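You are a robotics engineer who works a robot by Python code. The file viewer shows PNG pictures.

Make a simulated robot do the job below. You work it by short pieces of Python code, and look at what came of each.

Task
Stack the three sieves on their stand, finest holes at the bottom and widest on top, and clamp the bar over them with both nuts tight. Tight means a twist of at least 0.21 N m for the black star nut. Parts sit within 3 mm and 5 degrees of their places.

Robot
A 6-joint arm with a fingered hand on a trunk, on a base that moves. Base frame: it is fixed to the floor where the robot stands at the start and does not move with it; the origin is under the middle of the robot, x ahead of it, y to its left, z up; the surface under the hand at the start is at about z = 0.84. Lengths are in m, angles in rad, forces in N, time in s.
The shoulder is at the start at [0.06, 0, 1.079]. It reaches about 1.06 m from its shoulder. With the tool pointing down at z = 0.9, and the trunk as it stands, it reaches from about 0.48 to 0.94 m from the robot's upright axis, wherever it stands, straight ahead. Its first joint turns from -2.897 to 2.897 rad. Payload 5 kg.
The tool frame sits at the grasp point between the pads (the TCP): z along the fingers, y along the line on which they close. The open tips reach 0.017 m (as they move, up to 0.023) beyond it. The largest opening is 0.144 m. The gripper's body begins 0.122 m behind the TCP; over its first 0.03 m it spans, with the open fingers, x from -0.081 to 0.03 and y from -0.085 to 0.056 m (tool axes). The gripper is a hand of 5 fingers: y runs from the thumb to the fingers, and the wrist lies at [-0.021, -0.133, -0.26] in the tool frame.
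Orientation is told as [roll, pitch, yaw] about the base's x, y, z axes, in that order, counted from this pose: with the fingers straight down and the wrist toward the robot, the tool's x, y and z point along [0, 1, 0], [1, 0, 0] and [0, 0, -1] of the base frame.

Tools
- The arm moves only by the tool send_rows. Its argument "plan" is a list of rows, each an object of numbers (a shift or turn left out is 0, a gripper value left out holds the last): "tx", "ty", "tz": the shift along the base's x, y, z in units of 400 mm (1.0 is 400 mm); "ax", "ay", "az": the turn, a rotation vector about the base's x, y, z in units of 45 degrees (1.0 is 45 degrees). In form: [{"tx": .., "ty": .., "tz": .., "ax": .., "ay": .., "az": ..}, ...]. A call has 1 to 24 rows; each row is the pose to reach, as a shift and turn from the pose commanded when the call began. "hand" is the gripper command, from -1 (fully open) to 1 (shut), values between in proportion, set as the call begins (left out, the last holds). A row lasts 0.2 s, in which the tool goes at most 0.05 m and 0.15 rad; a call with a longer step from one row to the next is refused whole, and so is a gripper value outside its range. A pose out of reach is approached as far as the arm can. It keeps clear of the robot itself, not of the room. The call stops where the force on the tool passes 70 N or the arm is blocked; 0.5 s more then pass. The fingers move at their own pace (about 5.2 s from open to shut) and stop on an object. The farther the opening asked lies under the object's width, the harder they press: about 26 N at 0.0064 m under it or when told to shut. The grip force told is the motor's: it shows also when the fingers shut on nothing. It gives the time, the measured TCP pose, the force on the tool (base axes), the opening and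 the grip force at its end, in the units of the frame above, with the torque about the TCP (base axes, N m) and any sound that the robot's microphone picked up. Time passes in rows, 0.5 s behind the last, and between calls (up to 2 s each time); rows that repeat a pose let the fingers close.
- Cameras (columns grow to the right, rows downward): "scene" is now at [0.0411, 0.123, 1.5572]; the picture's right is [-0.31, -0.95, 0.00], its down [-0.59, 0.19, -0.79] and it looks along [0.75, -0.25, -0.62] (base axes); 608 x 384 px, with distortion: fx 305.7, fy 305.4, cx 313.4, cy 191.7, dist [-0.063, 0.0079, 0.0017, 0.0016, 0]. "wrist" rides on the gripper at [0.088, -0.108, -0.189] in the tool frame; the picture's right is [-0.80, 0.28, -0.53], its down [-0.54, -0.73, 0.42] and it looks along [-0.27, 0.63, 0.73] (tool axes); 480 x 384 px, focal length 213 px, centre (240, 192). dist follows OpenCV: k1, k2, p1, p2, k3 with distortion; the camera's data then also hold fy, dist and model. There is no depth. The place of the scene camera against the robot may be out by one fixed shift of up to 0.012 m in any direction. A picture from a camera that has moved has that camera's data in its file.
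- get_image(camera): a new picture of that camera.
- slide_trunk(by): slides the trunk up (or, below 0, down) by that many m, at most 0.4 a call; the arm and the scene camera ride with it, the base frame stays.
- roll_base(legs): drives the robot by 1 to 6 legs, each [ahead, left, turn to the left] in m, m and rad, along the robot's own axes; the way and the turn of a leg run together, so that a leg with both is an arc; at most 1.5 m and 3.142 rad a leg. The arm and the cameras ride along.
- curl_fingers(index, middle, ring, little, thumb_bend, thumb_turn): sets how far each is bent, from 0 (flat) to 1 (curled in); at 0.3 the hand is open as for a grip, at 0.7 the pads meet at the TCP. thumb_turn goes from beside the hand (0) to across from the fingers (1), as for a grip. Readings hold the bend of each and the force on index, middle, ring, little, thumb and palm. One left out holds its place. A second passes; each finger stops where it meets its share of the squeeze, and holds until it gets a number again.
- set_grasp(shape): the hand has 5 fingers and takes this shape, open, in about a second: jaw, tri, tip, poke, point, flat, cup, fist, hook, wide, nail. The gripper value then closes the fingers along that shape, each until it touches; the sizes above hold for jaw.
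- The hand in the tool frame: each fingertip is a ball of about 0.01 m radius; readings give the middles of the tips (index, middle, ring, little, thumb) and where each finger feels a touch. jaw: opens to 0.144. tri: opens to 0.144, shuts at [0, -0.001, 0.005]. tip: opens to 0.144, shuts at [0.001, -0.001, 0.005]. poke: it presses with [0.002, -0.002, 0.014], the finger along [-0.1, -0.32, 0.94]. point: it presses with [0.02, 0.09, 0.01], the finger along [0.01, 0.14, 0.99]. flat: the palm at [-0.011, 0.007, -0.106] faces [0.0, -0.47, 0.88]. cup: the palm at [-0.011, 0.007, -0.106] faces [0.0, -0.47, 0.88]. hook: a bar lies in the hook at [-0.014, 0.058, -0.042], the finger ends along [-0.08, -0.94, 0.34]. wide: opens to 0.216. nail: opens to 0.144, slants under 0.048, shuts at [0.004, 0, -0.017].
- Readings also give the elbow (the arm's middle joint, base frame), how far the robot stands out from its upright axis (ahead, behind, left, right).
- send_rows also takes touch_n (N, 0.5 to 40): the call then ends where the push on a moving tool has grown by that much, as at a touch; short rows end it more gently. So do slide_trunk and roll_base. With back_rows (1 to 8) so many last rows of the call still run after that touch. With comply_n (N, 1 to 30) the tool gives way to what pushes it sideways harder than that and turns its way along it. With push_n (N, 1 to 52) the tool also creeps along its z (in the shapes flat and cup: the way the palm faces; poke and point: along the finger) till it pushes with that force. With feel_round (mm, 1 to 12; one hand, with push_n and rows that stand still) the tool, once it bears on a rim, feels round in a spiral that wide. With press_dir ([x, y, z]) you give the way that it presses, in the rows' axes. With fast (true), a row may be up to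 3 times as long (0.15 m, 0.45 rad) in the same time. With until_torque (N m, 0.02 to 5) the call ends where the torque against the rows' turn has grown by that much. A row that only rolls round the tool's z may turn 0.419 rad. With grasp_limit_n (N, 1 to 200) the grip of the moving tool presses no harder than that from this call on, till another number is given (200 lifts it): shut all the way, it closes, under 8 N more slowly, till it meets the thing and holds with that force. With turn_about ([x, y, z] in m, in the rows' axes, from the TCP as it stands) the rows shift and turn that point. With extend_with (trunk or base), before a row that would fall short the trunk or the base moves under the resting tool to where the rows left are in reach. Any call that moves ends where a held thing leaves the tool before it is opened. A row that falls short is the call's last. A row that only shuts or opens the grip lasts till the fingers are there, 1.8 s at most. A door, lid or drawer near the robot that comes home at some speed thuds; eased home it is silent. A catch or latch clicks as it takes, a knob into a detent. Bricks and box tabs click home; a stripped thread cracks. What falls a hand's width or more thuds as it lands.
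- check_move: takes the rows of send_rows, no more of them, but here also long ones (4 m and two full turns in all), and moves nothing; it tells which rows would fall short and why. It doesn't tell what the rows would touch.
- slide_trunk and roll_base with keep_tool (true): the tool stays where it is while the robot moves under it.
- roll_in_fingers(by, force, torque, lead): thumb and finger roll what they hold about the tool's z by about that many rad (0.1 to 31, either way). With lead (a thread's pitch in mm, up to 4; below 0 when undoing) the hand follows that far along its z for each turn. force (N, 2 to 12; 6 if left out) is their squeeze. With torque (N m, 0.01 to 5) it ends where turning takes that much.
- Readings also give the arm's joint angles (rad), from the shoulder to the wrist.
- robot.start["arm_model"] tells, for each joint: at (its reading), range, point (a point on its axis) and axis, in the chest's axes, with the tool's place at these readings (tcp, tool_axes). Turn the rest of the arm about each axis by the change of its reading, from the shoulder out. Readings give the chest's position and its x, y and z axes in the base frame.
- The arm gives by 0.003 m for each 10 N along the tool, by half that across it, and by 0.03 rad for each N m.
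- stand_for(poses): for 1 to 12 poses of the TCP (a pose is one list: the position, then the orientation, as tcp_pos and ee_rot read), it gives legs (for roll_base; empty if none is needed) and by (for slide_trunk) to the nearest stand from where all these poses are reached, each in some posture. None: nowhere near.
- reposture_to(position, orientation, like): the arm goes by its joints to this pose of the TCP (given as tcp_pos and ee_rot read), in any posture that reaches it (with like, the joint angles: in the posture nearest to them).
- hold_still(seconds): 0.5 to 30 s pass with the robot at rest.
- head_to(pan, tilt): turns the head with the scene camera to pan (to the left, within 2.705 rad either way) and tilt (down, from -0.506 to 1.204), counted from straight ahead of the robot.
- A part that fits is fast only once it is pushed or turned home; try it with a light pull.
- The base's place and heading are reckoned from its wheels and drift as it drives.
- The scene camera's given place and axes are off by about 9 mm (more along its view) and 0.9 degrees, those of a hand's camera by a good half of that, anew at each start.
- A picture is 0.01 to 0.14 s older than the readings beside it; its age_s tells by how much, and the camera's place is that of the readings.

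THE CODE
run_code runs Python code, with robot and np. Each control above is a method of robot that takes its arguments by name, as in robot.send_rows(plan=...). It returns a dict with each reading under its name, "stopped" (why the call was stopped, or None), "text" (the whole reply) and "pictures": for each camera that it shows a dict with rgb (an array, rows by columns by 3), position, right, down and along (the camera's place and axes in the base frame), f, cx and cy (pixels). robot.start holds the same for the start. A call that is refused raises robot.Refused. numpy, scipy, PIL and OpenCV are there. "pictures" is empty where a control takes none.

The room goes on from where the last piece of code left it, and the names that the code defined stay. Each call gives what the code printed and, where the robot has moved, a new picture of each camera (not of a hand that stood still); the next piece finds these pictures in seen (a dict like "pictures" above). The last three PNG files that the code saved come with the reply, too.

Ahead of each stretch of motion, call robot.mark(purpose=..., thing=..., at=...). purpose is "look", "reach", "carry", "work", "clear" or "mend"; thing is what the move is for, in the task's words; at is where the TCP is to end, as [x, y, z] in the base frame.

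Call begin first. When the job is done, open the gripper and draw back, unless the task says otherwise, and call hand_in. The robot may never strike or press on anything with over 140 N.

Request:
begin()

```text
The code runs in /workdir/runs/start0.
clock: 0.0
tcp_pos: [0.5336, -0.0718, 1.1368]
ee_rot: [0.001, 0.0, -0.001]
contact_force: [-0.6, 0.0, -0.8]
moment: [0.03, -0.01, -0.01]
grip_width: 0.1436
finger_force: 0.1
shape: jaw
bend: [0.3, 0.3, 0.3, 0.3, 0.3, 0.97]
finger forces: [0.0, 0.0, 0.0, 0.0, 0.0, 0.1]
fingertips: [[0.0089, 0.0805, 0.005], [-0.0156, 0.0823, 0.0058], [-0.0389, 0.0829, 0.0003], [-0.0609, 0.0801, -0.0263], [-0.0001, -0.0827, 0.0031]]
joint angles: [0.272, -0.276, 0.0, 2.019, -0.009, 0.913, -0.627]
elbow: [0.0034, 0.014, 1.4333]
trunk travel left (down, up): [-0.488, 0.102]
robot x, y, heading: [-0.0042, -0.0034, -0.003]
stands out: [0.641, 0.319, 0.319, 0.319]
chest position: [0.0002, 0.0006, 1.0784]
chest axes: [[1.0, 0.0, -0.0004], [0.0, 1.0, -0.0002], [0.0004, 0.0002, 1.0]]
head pan, tilt: [-0.319, 0.665]
at 0 s; pictures: scene, wrist
```

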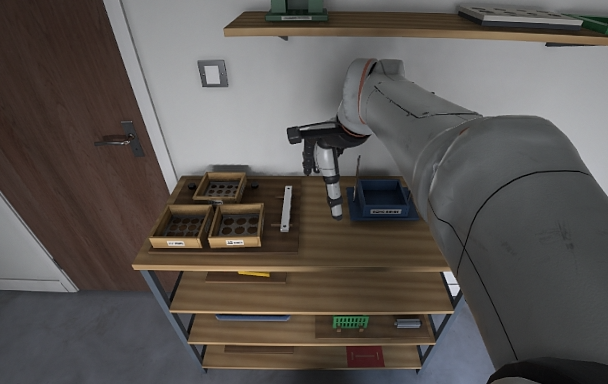

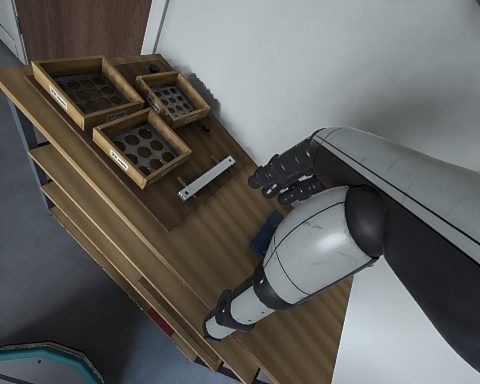

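```python
from PIL import Image
import cv2, json
print(robot.start.keys())
for k,v in robot.start.items():
    if k not in('pictures','text'): print(k,v)
P=robot.start['pictures']
for c in P:
    print(c,{k:v for k,v in P[c].items() if k!='rgb'})
def crop(p,box,s,name):
    im=Image.fromarray(p['rgb'] if isinstance(p,dict) else p).crop(box)
    im=im.resize((int(im.width*s),int(im.height*s)),Image.BICUBIC); im.save(name)
crop(P['scene'],(130,150,310,280),6,'a.png')
crop(P['scene'],(310,140,450,240),7,'b.png')
crop(P['wrist'],(20,40,290,260),4,'c.png')
```

```text
dict_keys(['stopped', 'text', 'clock', 'tcp_pos', 'ee_rot', 'contact_force', 'moment', 'grip_width', 'finger_force', 'shape', 'bend', 'finger forces', 'fingertips', 'joint angles', 'elbow', 'trunk travel left (down, up)', 'robot x, y, heading', 'stands out', 'chest position', 'chest axes', 'head pan, tilt', 'pictures', 'arm_model'])
stopped None
clock 0.0
tcp_pos [0.5336, -0.0718, 1.1368]
ee_rot [0.001, 0.0, -0.001]
contact_force [-0.6, 0.0, -0.8]
moment [0.03, -0.01, -0.01]
grip_width 0.1436
finger_force 0.1
shape jaw
bend [0.3, 0.3, 0.3, 0.3, 0.3, 0.97]
finger forces [0.0, 0.0, 0.0, 0.0, 0.0, 0.1]
fingertips [[0.0089, 0.0805, 0.005], [-0.0156, 0.0823, 0.0058], [-0.0389, 0.0829, 0.0003], [-0.0609, 0.0801, -0.0263], [-0.0001, -0.0827, 0.0031]]
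joint angles [0.272, -0.276, 0.0, 2.019, -0.009, 0.913, -0.627]
elbow [0.0034, 0.014, 1.4333]
trunk travel left (down, up) [-0.488, 0.102]
robot x, y, heading [-0.0042, -0.0034, -0.003]
stands out [0.641, 0.319, 0.319, 0.319]
chest position [0.0002, 0.0006, 1.0784]
chest axes [[1.0, 0.0, -0.0004], [0.0, 1.0, -0.0002], [0.0004, 0.0002, 1.0]]
head pan, tilt [-0.319, 0.665]
arm_model {'at': [0.27262, -0.27611, 0.0, 2.01987, -0.00925, 0.91333, -0.62605], 'range': [[-2.86234, 2.86234], [-1.46608, 2.05949], [0.0, 0.0], [0.03491, 2.56563], [-2.86234, 2.86234], [-2.86234, 2.86234], [-3.00197, 3.00197]], 'point': [[0.0596, -0.0002, -0.1714], [0.0596, -0.0003, 0.0003], [0.0317, 0.0075, 0.1024], [0.0028, 0.0155, 0.3512], [0.1338, -0.0211, 0.3673], [0.3985, -0.0951, 0.3193], [0.4407, -0.0951, 0.2634]], 'axis': [[0.0004, 0.0002, -1.0], [0.2692, 0.9631, 0.0003], [0.0, 0.0, 0.0], [0.2692, 0.9631, 0.0003], [0.9488, -0.2651, -0.1718], [0.7063, 0.7017, -0.0936], [0.6022, 0.0002, -0.7983]], 'slides': [False, False, False, False, False, False, False], 'tcp': [0.532, -0.0737, 0.0592], 'tool_axes': [[0.0, 1.0, 0.0003], [1.0, 0.0, 0.0005], [0.0005, 0.0003, -1.0]]}
scene {'position': array([0.0411, 0.123 , 1.5572]), 'right': array([-3.142e-01, -9.494e-01,  3.000e-04]), 'down': array([-0.5857,  0.1935, -0.7871]), 'along': array([ 0.7472, -0.2475, -0.6168]), 'f': 305.7, 'cx': 313.4, 'cy': 191.7, 'fy': 305.4, 'dist': array([-0.063 ,  0.0079,  0.0017,  0.0016,  0.    ]), 'model': 'radial', 'age_s': 0.051}
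wrist {'position': array([0.4248, 0.0127, 1.3265]), 'right': array([ 0.2855, -0.7952,  0.535 ]), 'down': array([-0.7249, -0.5443, -0.4222]), 'along': array([ 0.6269, -0.2673, -0.7319]), 'f': 213.2, 'cx': 240.0, 'cy': 192.0, 'age_s': 0.043}
at 0 s; pictures: a.png, b.png, c.png
```

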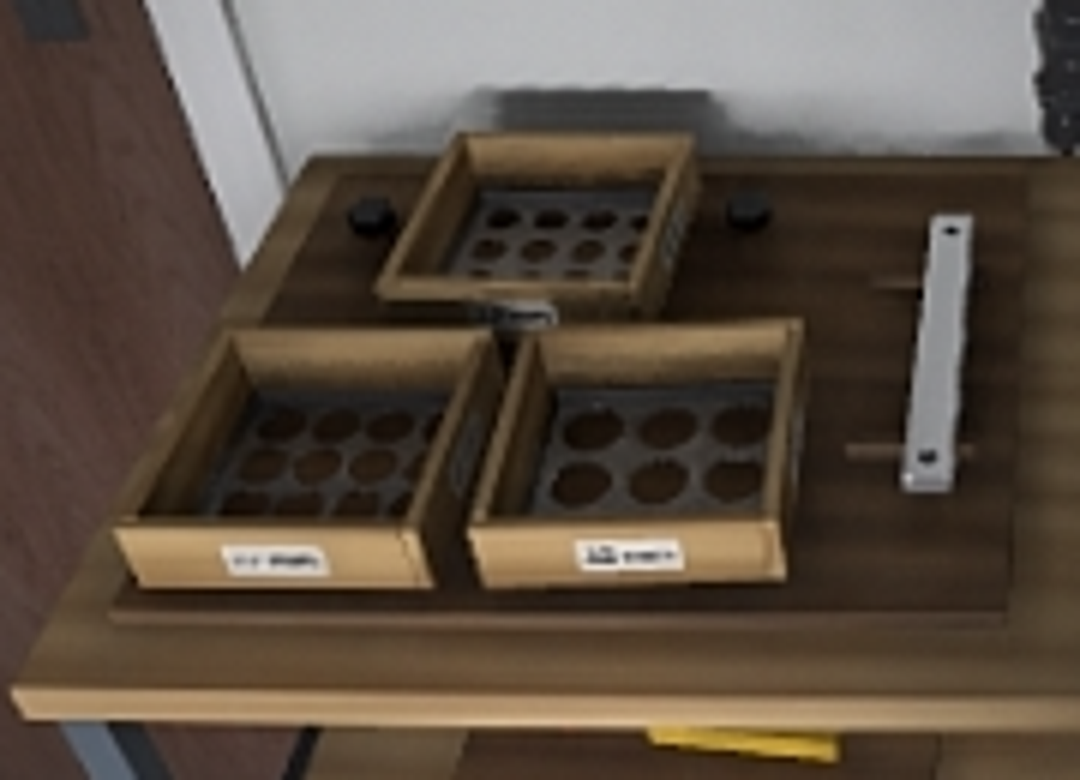

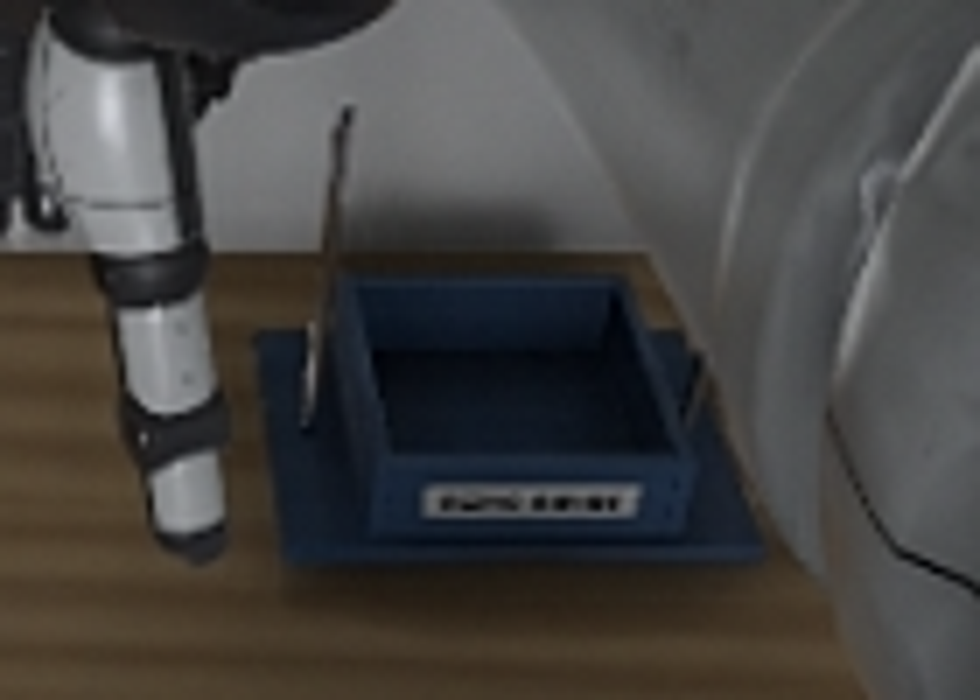

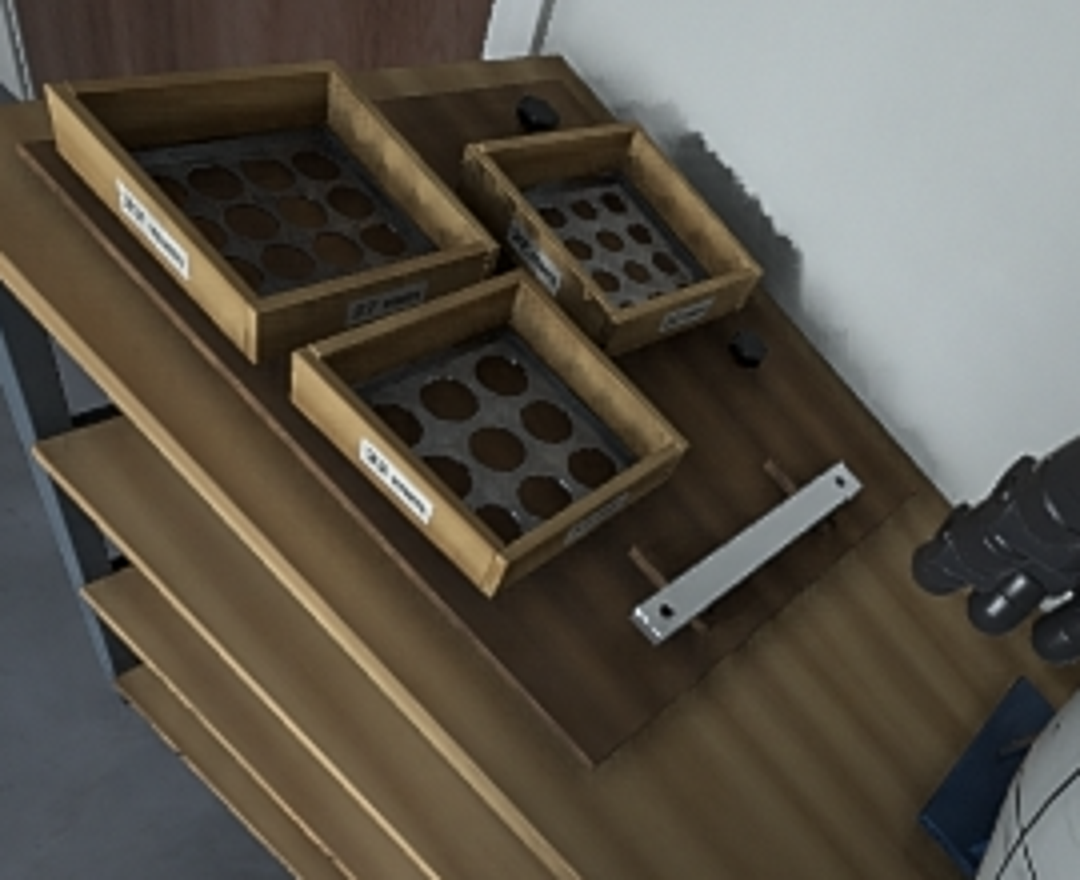

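```python
from scipy.spatial.transform import Rotation as Rot
from scipy.optimize import least_squares
np.set_printoptions(precision=4,suppress=True,linewidth=160)
def Kd(p):
    K=np.array([[p['f'],0,p['cx']],[0,p.get('fy',p['f']),p['cy']],[0,0,1.]])
    return K,np.array(p.get('dist',np.zeros(5)),float)
def Rc(p):
    M=np.array([p['right'],p['down'],p['along']],float)
    u,s,vt=np.linalg.svd(M); return u@vt
def ray(p,uv):
    K,d=Kd(p); n=cv2.undistortPoints(np.array([[uv]],float),K,d)[0,0]
    v=Rc(p).T@np.array([n[0],n[1],1]); return np.array(p['position'],float),v/np.linalg.norm(v)
def proj(p,X):
    K,d=Kd(p); X=np.atleast_2d(np.array(X,float)); Y=(X-p['position'])@Rc(p).T
    return cv2.projectPoints(Y,np.zeros(3),np.zeros(3),K,d)[0][:,0]
def onz(p,uv,z):
    o,v=ray(p,uv); return o+v*(z-o[2])/v[2]
def tri(obs):
    A=np.zeros((3,3));b=np.zeros(3);R=[]
    for p,uv in obs:
        o,v=ray(p,uv);M=np.eye(3)-np.outer(v,v);A+=M;b+=M@o;R.append((o,M))
    X=np.linalg.solve(A,b); return X,[round(float(np.linalg.norm(M@(X-o))),4) for o,M in R]
def avg(cam,n=8):
    ps=[robot.get_image(camera=cam)['pictures'][cam] for _ in range(n)]
    p=dict(ps[-1]); a=np.stack([q['rgb'] for q in ps]).astype(float); p['rgbf']=a.mean(0); p['rgb']=a.mean(0).round().astype(np.uint8); p['sd']=a.std(0).mean(); return p
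S0=avg('scene');W0=avg('wrist');print(S0['sd'],W0['sd'])
print(robot.get_image(camera='scene')['text'])
fa=lambda x,y:(130+x/6-.5,150+y/6-.5)
fc=lambda x,y:(20+x/4-.5,40+y/4-.5)
pts={'27FL':((115,527),(46,85)),'27FR':((415,528),(255,312)),'27BR':((497,323),(499,247)),'27BL':((226,324),(334,62)),
'32FL':((468,527),(292,352)),'32FR':((780,521),(499,563)),'32BR':((803,318),(689,445)),'32BL':((520,324),(521,270)),
'22FL':((377,296),(464,147)),'22FR':((645,298),(612,322)),'22BR':((697,133),(763,270)),'22BL':((459,131),(636,123)),
'holeN':((927,456),(666,610)),'holeF':((951,230),(840,482)),'nutL':((372,214),(537,110)),'nutR':((749,209),(748,346)),
'boardFL':((110,610),(18,144)),'boardFR':((1008,609),(595,762)),'tabBL':((310,156),(560,56))}
T={}
for k,(a,c) in pts.items():
    T[k],e=tri([(S0,fa(*a)),(W0,fc(*c))]);print(k,T[k],e)
```

```text
0.6911423953732202 6.1762802537762305
taken
27FL [0.7823 0.3932 0.8897] [0.0087, 0.0087]
27FR [0.7283 0.2443 0.8966] [0.0092, 0.0092]
27BR [0.8785 0.196  0.8932] [0.0098, 0.0098]
27BL [0.9408 0.349  0.882 ] [0.0094, 0.0094]
32FL [0.7186 0.2181 0.8986] [0.0098, 0.0098]
32FR [0.6622 0.0716 0.9169] [0.0081, 0.0081]
32BR [0.8099 0.0306 0.9125] [0.0101, 0.0101]
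32BL [0.8885 0.1836 0.8797] [0.0117, 0.0117]
22FL [0.9635 0.2689 0.8672] [0.0069, 0.0069]
22FR [0.883  0.1146 0.8899] [0.0072, 0.0072]
22BR [1.0637 0.0604 0.8718] [0.0094, 0.0094]
22BL [1.1313 0.2143 0.8621] [0.0094, 0.0094]
holeN [ 0.6984 -0.0106  0.9039] [0.0094, 0.0094]
holeF [ 0.8227 -0.0581  0.9467] [0.0098, 0.0098]
nutL [1.0859 0.2766 0.8414] [0.0079, 0.0079]
nutR [0.987  0.0375 0.8595] [0.0106, 0.0106]
boardFL [0.7746 0.4099 0.842 ] [0.0087, 0.0087]
boardFR [ 0.6058 -0.0236  0.8859] [0.0071, 0.0071]
tabBL [1.2366 0.3293 0.797 ] [0.0096, 0.0096]
at 0 s; pictures: none, as the robot has not moved
```

```python
def crop(p,box,s,name,g=1.0,pts=None,lines=None,grid=0,gain=1.0):
    a=p.get('rgbf',p['rgb']).astype(np.float32)
    x0,y0,x1,y1=box
    M=np.array([[1/s,0,x0+.5/s-.5],[0,1/s,y0+.5/s-.5]])
    b=cv2.warpAffine(a,M,(int((x1-x0)*s),int((y1-y0)*s)),flags=cv2.INTER_CUBIC|cv2.WARP_INVERSE_MAP)
    b=(255*np.clip(b*gain/255,0,1)**g).astype(np.uint8).copy()
    f=lambda q:(int(round(((q[0]+.5-x0)*s-.5)*16)),int(round(((q[1]+.5-y0)*s-.5)*16)))
    if pts is not None:
        for q in pts: cv2.circle(b,f(q),32,(255,0,0),-1,cv2.LINE_AA,4)
    if lines is not None:
        for L in lines:
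            for i in range(len(L)-1):
                if np.abs(L[i]).max()<3000 and np.abs(L[i+1]).max()<3000: cv2.line(b,f(L[i]),f(L[i+1]),(0,255,0),1,cv2.LINE_AA,4)
    Image.fromarray(b).save(name)
crop(S0,(120,140,460,290),4,'a.png',.7)
crop(W0,(0,30,300,280),4,'b.png',.7)
crop(W0,(130,50,250,150),10,'c.png',.6)
for k,(a,c) in pts.items():
    z=0.85 if k[0] in 'bt' else (0.9 if k[0] in '23' else 0.87)
    print(k,onz(S0,fa(*a),z),onz(W0,fc(*c),z))
```

```text
27FL [0.7826 0.3951 0.9   ] [0.7644 0.3754 0.9   ]
27FR [0.7356 0.2501 0.9   ] [0.7172 0.2341 0.9   ]
27BR [0.8837 0.2007 0.9   ] [0.8593 0.1858 0.9   ]
27BL [0.9314 0.3482 0.9   ] [0.9069 0.3274 0.9   ]
32FL [0.7282 0.2248 0.9   ] [0.7088 0.2086 0.9   ]
32FR [0.6846 0.0771 0.9   ] [0.6669 0.0666 0.9   ]
32BR [0.8342 0.0366 0.9   ] [0.8133 0.0226 0.9   ]
32BL [0.8788 0.1884 0.9   ] [0.854  0.1673 0.9   ]
22FL [0.9301 0.2652 0.9   ] [0.9158 0.2458 0.9   ]
22FR [0.8797 0.1186 0.9   ] [0.864  0.1073 0.9   ]
22BR [1.0366 0.0661 0.9   ] [1.0103 0.0533 0.9   ]
22BL [1.0882 0.212  0.9   ] [1.0585 0.1932 0.9   ]
holeN [ 0.7366 -0.0084  0.87  ] [ 0.7167 -0.022   0.87  ]
holeF [ 0.9252 -0.0706  0.87  ] [ 0.8989 -0.0835  0.87  ]
nutL [1.0573 0.2737 0.87  ] [1.0348 0.256  0.87  ]
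nutR [0.9864 0.0447 0.87  ] [0.9621 0.0301 0.87  ]
boardFL [0.7774 0.4131 0.85  ] [0.76   0.3945 0.85  ]
boardFR [ 0.6378 -0.0242  0.85  ] [ 0.6187 -0.034   0.85  ]
tabBL [1.1699 0.3184 0.85  ] [1.14  0.292 0.85 ]
at 0 s; pictures: a.png, b.png, c.png
```

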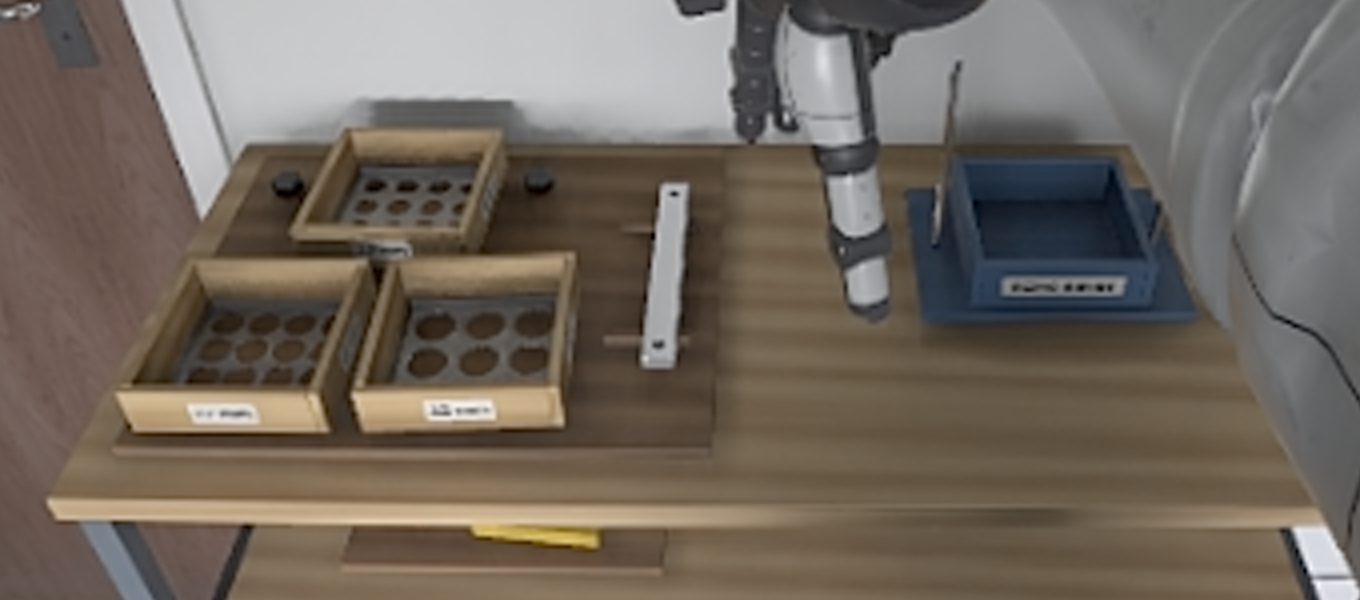

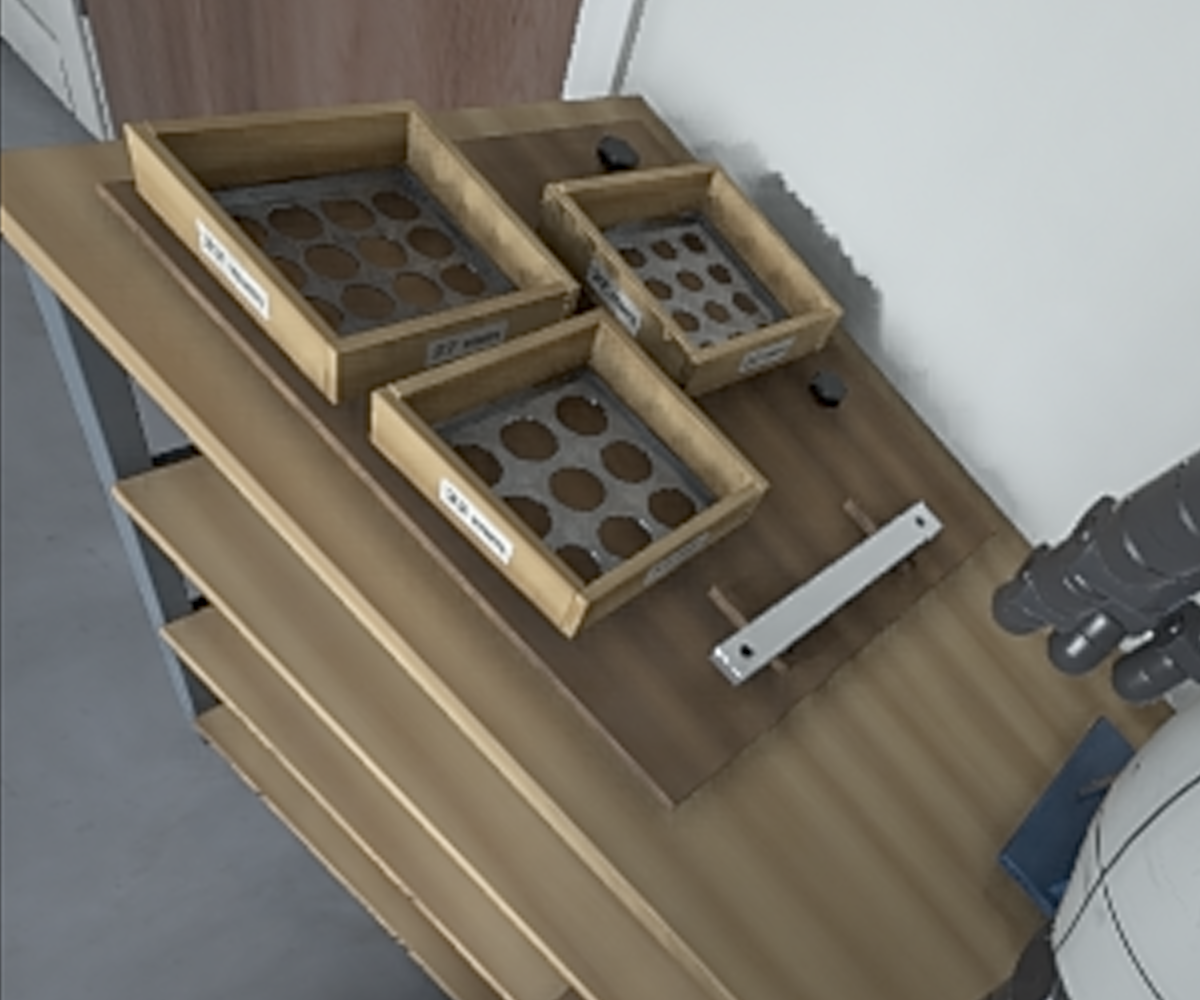

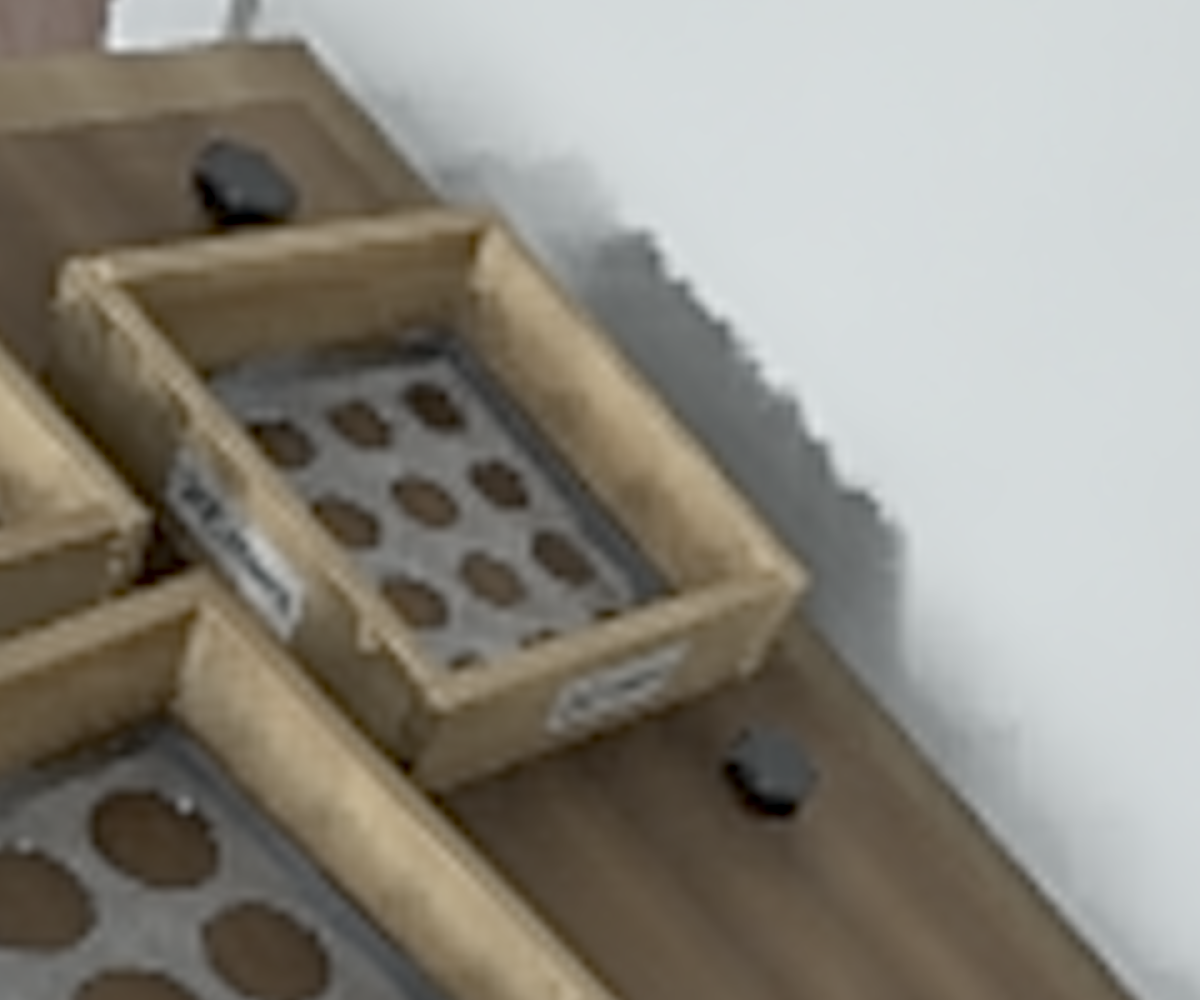

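```python
f4=lambda x,y:(120+x/4-.5,140+y/4-.5)
A=onz(S0,f4(48,499),.84);B=onz(S0,f4(1313,510),.84);print(A,B)
d=A-B;TH=np.arctan2(-d[0],d[1]);print(TH)
RT=Rot.from_euler('z',TH).as_matrix()
tb=lambda X:np.array(X)@RT
bt=lambda U:np.array(U)@RT.T
for k,uv,z in [('tFL',(48,499),.84),('tFR',(1313,510),.84),('tBL',(246,145),.84),('tBR',(1130,145),.84),
 ('plFL',(921,314),.85),('plFR',(1196,312),.85),('plBL',(906,189),.85),
 ('panFL',(972,264),.895),('panFR',(1158,264),.895),('panBL',(953,157),.895),('panBR',(1118,158),.895),('panFLb',(970,307),.85),('panFRb',(1151,307),.85),
 ('rodL',(935,246),.85),('rodR',(1153,246),.85),('rodLtop',(959,62),1.05),('rodLtop',(959,62),1.07),('rodLtop',(959,62),1.03)]:
    print(k,tb(onz(S0,f4(*uv),z)))
for k,(a,c) in pts.items():
    z=0.85 if k[0] in 'bt' else (0.9 if k[0] in '23' else 0.87)
    print(k,tb(onz(S0,fa(*a),z)),tb(onz(W0,fc(*c),z)))
def onu(p,uv,u):
    o,v=ray(p,uv);o=tb(o);v=tb(v);return o+v*(u-o[0])/v[0]
crop(S0,(200,0,608,100),3,'a.png',.7)
print(onu(S0,(244,12),1.03),onu(S0,(450,14),1.03))
z=onu(S0,(244,12),1.03)[2]
print(tb(onz(S0,(224,28),z)),tb(onz(S0,(600,35),z)))
print(tb(robot.start['tcp_pos']))
crop(S0,(130,250,480,384),3,'b.png',.7)
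print(tb(onz(S0,(207,373),0)),tb(onz(S0,(418,373),0)))
```

```text
[0.748  0.4608 0.84  ] [ 0.4479 -0.4255  0.84  ]
-0.3264570172372421
tFL [0.5607 0.6764 0.84  ]
tFR [ 0.5607 -0.2594  0.84  ]
tBL [1.0184 0.6845 0.84  ]
tBR [ 1.0237 -0.2264  0.84  ]
plFL [0.7585 0.0118 0.85  ]
plFR [ 0.7623 -0.2232  0.85  ]
plBL [0.9336 0.011  0.85  ]
panFL [ 0.7713 -0.0284  0.895 ]
panFR [ 0.7724 -0.1842  0.895 ]
panBL [ 0.9239 -0.029   0.895 ]
panBR [ 0.9239 -0.1831  0.895 ]
panFLb [ 0.7675 -0.0307  0.85  ]
panFRb [ 0.7684 -0.1859  0.85  ]
rodL [ 0.8485 -0.0087  0.85  ]
rodR [ 0.8499 -0.2069  0.85  ]
rodLtop [ 0.8376 -0.0108  1.05  ]
rodLtop [ 0.8046 -0.0052  1.07  ]
rodLtop [ 0.8707 -0.0163  1.03  ]
27FL [0.6146 0.6252 0.9   ] [0.6036 0.6007 0.9   ]
27FR [0.6166 0.4728 0.9   ] [0.6043 0.4518 0.9   ]
27BR [0.7727 0.4735 0.9   ] [0.7543 0.4515 0.9   ]
27BL [0.7706 0.6285 0.9   ] [0.7541 0.6009 0.9   ]
32FL [0.6176 0.4465 0.9   ] [0.6044 0.4249 0.9   ]
32FR [0.6237 0.2926 0.9   ] [0.6103 0.2769 0.9   ]
32BR [0.7784 0.3022 0.9   ] [0.7631 0.2823 0.9   ]
32BL [0.772  0.4602 0.9   ] [0.7553 0.4323 0.9   ]
22FL [0.7959 0.5495 0.9   ] [0.7886 0.5265 0.9   ]
22FR [0.7953 0.3945 0.9   ] [0.784  0.3787 0.9   ]
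22BR [0.9606 0.395  0.9   ] [0.9399 0.3744 0.9   ]
22BL [0.9627 0.5498 0.9   ] [0.9407 0.5224 0.9   ]
holeN [0.7004 0.2283 0.87  ] [0.6859 0.209  0.87  ]
holeF [0.899  0.2298 0.87  ] [0.8782 0.2092 0.87  ]
nutL [0.9137 0.5983 0.87  ] [0.8981 0.5744 0.87  ]
nutR [0.92   0.3587 0.87  ] [0.9016 0.3371 0.87  ]
boardFL [0.6039 0.6406 0.85  ] [0.5933 0.6174 0.85  ]
boardFR [0.6119 0.1816 0.85  ] [0.5969 0.1662 0.85  ]
tabBL [1.006  0.6767 0.85  ] [0.9862 0.6421 0.85  ]
[1.03   0.345  1.4329] [ 1.03   -0.2726  1.4317]
[0.7636 0.3394 1.4329] [ 0.7772 -0.5526  1.4329]
[0.5284 0.1031 1.1368]
[0.5788 0.6428 0.    ] [ 0.588  -0.3649  0.    ]
at 0 s; pictures: a.png, b.png
```

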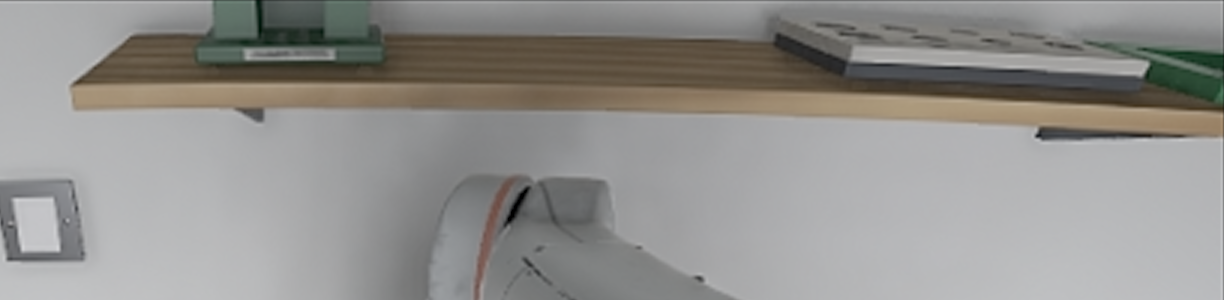

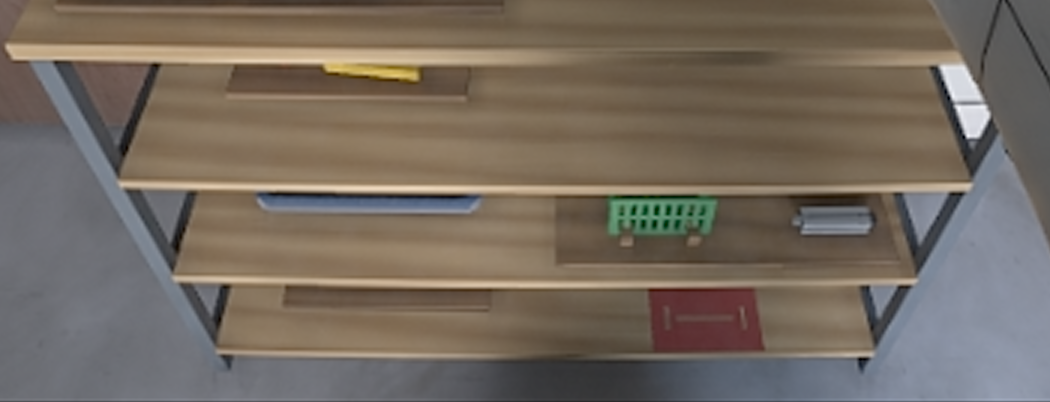

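```python
AM=robot.start['arm_model']
R0=np.array([[0,1,0],[1,0,0],[0,0,-1.]]).T
def Rtool(rpy): return Rot.from_euler('xyz',rpy).as_matrix()@R0
def rpy_of(R): return Rot.from_matrix(R@R0.T).as_euler('xyz')
def fk(q):
    R=np.eye(3);t=np.zeros(3);P=[]
    for i in range(7):
        p=np.array(AM['point'][i]);a=np.array(AM['axis'][i]);P.append(R@p+t)
        if i==2: continue
        Ri=Rot.from_rotvec(a/np.linalg.norm(a)*(q[i]-AM['at'][i])).as_matrix()
        t=t+R@(p-Ri@p);R=R@Ri
    return R@np.array(AM['tcp'])+t,R@np.array(AM['tool_axes']).T,np.array(P)
def ik(pos,R,chest,head,q0):
    Rh=Rot.from_euler('z',head).as_matrix();pl=Rh.T@(np.array(pos)-chest);Rl=Rh.T@R
    idx=[0,1,3,4,5,6];rg=np.array(AM['range'])[idx]
    def f(x):
        q=np.zeros(7);q[idx]=x;p,Rr,_=fk(q);return np.r_[p-pl,.3*Rot.from_matrix(Rr@Rl.T).as_rotvec()]
    s=least_squares(f,np.clip(np.array(q0)[idx],rg[:,0]+1e-3,rg[:,1]-1e-3),bounds=(rg[:,0],rg[:,1]));q=np.zeros(7);q[idx]=s.x
    return q,np.linalg.norm(s.fun),fk(q)[2]@Rh.T+chest
poses={'s22':(.865,.45,.885,0),'s22+':(.865,.45,.885,1.57),'s27':(.68,.527,.885,0),'s32':(.683,.354,.885,0),'s32up':(.683,.3,1.06,0),'bar+':(.782,.209,.87,1.57),'bar-':(.782,.209,.87,-1.57),'nutL':(.898,.574,.85,0),'nutR':(.9,.337,.85,0),'st':(.835,-.12,.93,0),'sth':(.835,-.12,1.07,0),'rL':(.835,-.02,1.06,0),'rR':(.835,-.22,1.06,0),'rR+':(.835,-.22,1.04,.6),'rR-':(.835,-.22,1.04,-.6)}
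for b in [(.14,.17)]:
    ch=bt([b[0],b[1],1.078]);print(b,ch)
    for k,(u,v,z,y) in poses.items():
        q,e,Pj=ik(bt([u,v,z]),Rtool([0,0,TH+y]),ch,0,AM['at']);print(k,q.round(2),round(e,4),'elb',tb(Pj[3]).round(3),'wr',tb(Pj[5]).round(3))
print(robot.stand_for(poses=[list(bt([u,v,z]))+[0,0,TH+y] for k,(u,v,z,y) in list(poses.items())[:12]]))
```

```text
(0.14, 0.17) [0.1871 0.1161 1.078 ]
s22 [-0.09  0.59  0.    1.6  -0.76  0.5   0.81] 0.0 elb [0.406 0.283 1.351] wr [0.732 0.429 1.145]
s22+ [ 0.14  0.92  0.    1.03  0.31  1.37 -2.05] 0.0 elb [0.497 0.245 1.26 ] wr [0.886 0.317 1.145]
s27 [-0.41  0.32  0.    2.01 -1.14  0.59  1.4 ] 0.0 elb [0.307 0.289 1.401] wr [0.547 0.506 1.145]
s32 [-0.06  0.11  0.    2.3  -1.18  0.3   1.33] 0.0 elb [0.27  0.219 1.425] wr [0.55  0.333 1.145]
s32up [ 0.08 -0.2   0.    2.14 -0.45  0.68  0.25] 0.0 elb [0.165 0.181 1.433] wr [0.55  0.279 1.32 ]
bar+ [ 0.51  0.69  0.    1.47  0.27  1.43 -2.49] 0.0 elb [0.447 0.142 1.327] wr [0.803 0.076 1.13 ]
bar- [ 0.06  0.61  0.    1.61 -1.08  1.43  1.76] 0.0 elb [0.422 0.25  1.347] wr [0.761 0.342 1.13 ]
nutL [-0.24  0.88  0.    1.2  -0.8   0.69  0.83] 0.0 elb [0.446 0.349 1.275] wr [0.765 0.553 1.11 ]
nutR [ 0.11  0.64  0.    1.62 -0.57  0.33  0.57] 0.0 elb [0.432 0.241 1.34 ] wr [0.767 0.316 1.11 ]
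st [ 0.91  0.58  0.    1.5   0.45  0.69 -1.2 ] 0.0 elb [0.385 0.066 1.354] wr [ 0.702 -0.141  1.19 ]
sth [ 0.91  0.47  0.    1.31  0.19  1.   -1.06] 0.0 elb [0.359 0.083 1.377] wr [ 0.702 -0.141  1.33 ]
rL [ 0.75  0.33  0.    1.53  0.17  0.83 -0.87] 0.0 elb [0.334 0.126 1.401] wr [ 0.702 -0.041  1.32 ]
rR [ 1.03  0.67  0.    1.02  0.17  1.16 -1.2 ] 0.0 elb [0.388 0.026 1.33 ] wr [ 0.702 -0.241  1.32 ]
rR+ [ 1.07  1.17  0.    0.21 -0.    1.94 -1.91] 0.0016 elb [ 0.446 -0.043  1.181] wr [ 0.735 -0.312  1.3  ]
rR- [ 0.92  0.55  0.    1.27 -0.21  0.79 -0.2 ] 0.0 elb [0.376 0.067 1.36 ] wr [ 0.713 -0.162  1.3  ]
{'stopped': None, 'text': 'legs: [[0.225, 0.075, 0.0]]\nby: 0.0', 'legs': [[0.225, 0.075, 0.0]], 'by': 0.0, 'pictures': {}}
at 0 s; pictures: scene, wrist
```

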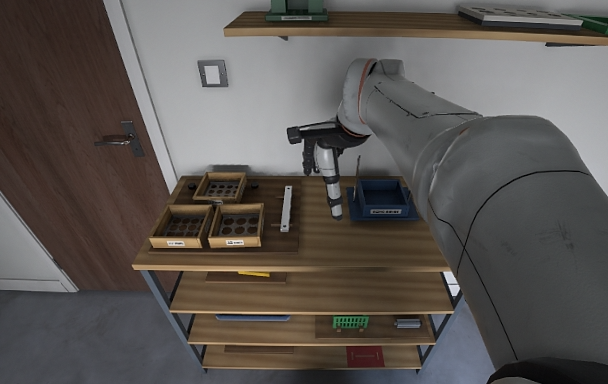

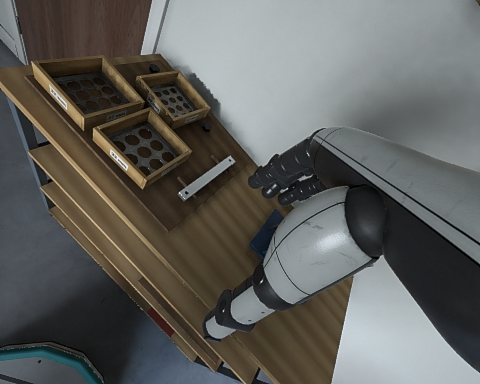

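```python
S0=avg('scene',6);W0=avg('wrist',24)
ST=robot.start
S0['st']=W0['st']=ST
VIEWS={'S0':S0,'W0':W0}
def show(r,full=False):
    global ST
    ST=r
    print('t',r.get('clock'),'stop',r['stopped'],'tcpT',tb(r['tcp_pos']),'rpy',np.array(r['ee_rot'])-[0,0,TH],'F',tb(r['contact_force']).round(1),'M',tb(r['moment']).round(2),'w',r['grip_width'],'ff',r['finger_force'],r['finger forces'])
    if full: print(r['text'])
    else:
        for l in r['text'].split('\n'):
            if l.split(':')[0] not in robot.start: print('   >',l)
def snap(n,ns=4,nw=20):
    s=avg('scene',ns);w=avg('wrist',nw);s['st']=w['st']={k:v for k,v in ST.items() if k!='pictures'};VIEWS['S%s'%n]=s;VIEWS['W%s'%n]=w;return s,w
d=bt([.16,.11,0])
robot.mark(purpose='reach',thing='finest sieve',at=list(np.array(ST['tcp_pos'])+d))
r=robot.roll_base(legs=[[float(d[0]),float(d[1]),0]]);show(r,True)
S1,W1=snap(1)
crop(S1,(140,140,560,384),3,'a.png',.7)
crop(W1,(0,0,400,384),3,'b.png',.7)
```

```text
t 1.8 stop None tcpT [0.6902 0.2109 1.1372] rpy [0.001  0.002  0.3255] F [-0.2  1.   0.2] M [0.01 0.03 0.03] w 0.1436 ff 0.1 [0.0, 0.0, 0.0, 0.0, 0.0, 0.0]
clock: 1.8
tcp_pos: [0.7214, -0.0216, 1.1372]
ee_rot: [0.001, 0.002, -0.001]
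contact_force: [0.1, 1.0, 0.2]
moment: [0.02, 0.03, 0.03]
grip_width: 0.1436
finger_force: 0.1
shape: jaw
bend: [0.3, 0.3, 0.3, 0.3, 0.3, 0.97]
finger forces: [0.0, 0.0, 0.0, 0.0, 0.0, 0.0]
fingertips: [[0.0089, 0.0805, 0.005], [-0.0156, 0.0823, 0.0058], [-0.0389, 0.0829, 0.0003], [-0.0609, 0.0801, -0.0263], [-0.0001, -0.0827, 0.0031]]
joint angles: [0.272, -0.276, 0.0, 2.019, -0.01, 0.915, -0.627]
elbow: [0.1935, 0.0687, 1.4315]
trunk travel left (down, up): [-0.488, 0.102]
robot x, y, heading: [0.188, 0.0526, 0.002]
stands out: [0.641, 0.319, 0.319, 0.319]
chest position: [0.1881, 0.0525, 1.0801]
chest axes: [[1.0, 0.0003, -0.0005], [-0.0003, 1.0, -0.0002], [0.0005, 0.0002, 1.0]]
head pan, tilt: [-0.319, 0.665]
at 2 s; pictures: scene, wrist, a.png, b.png
```

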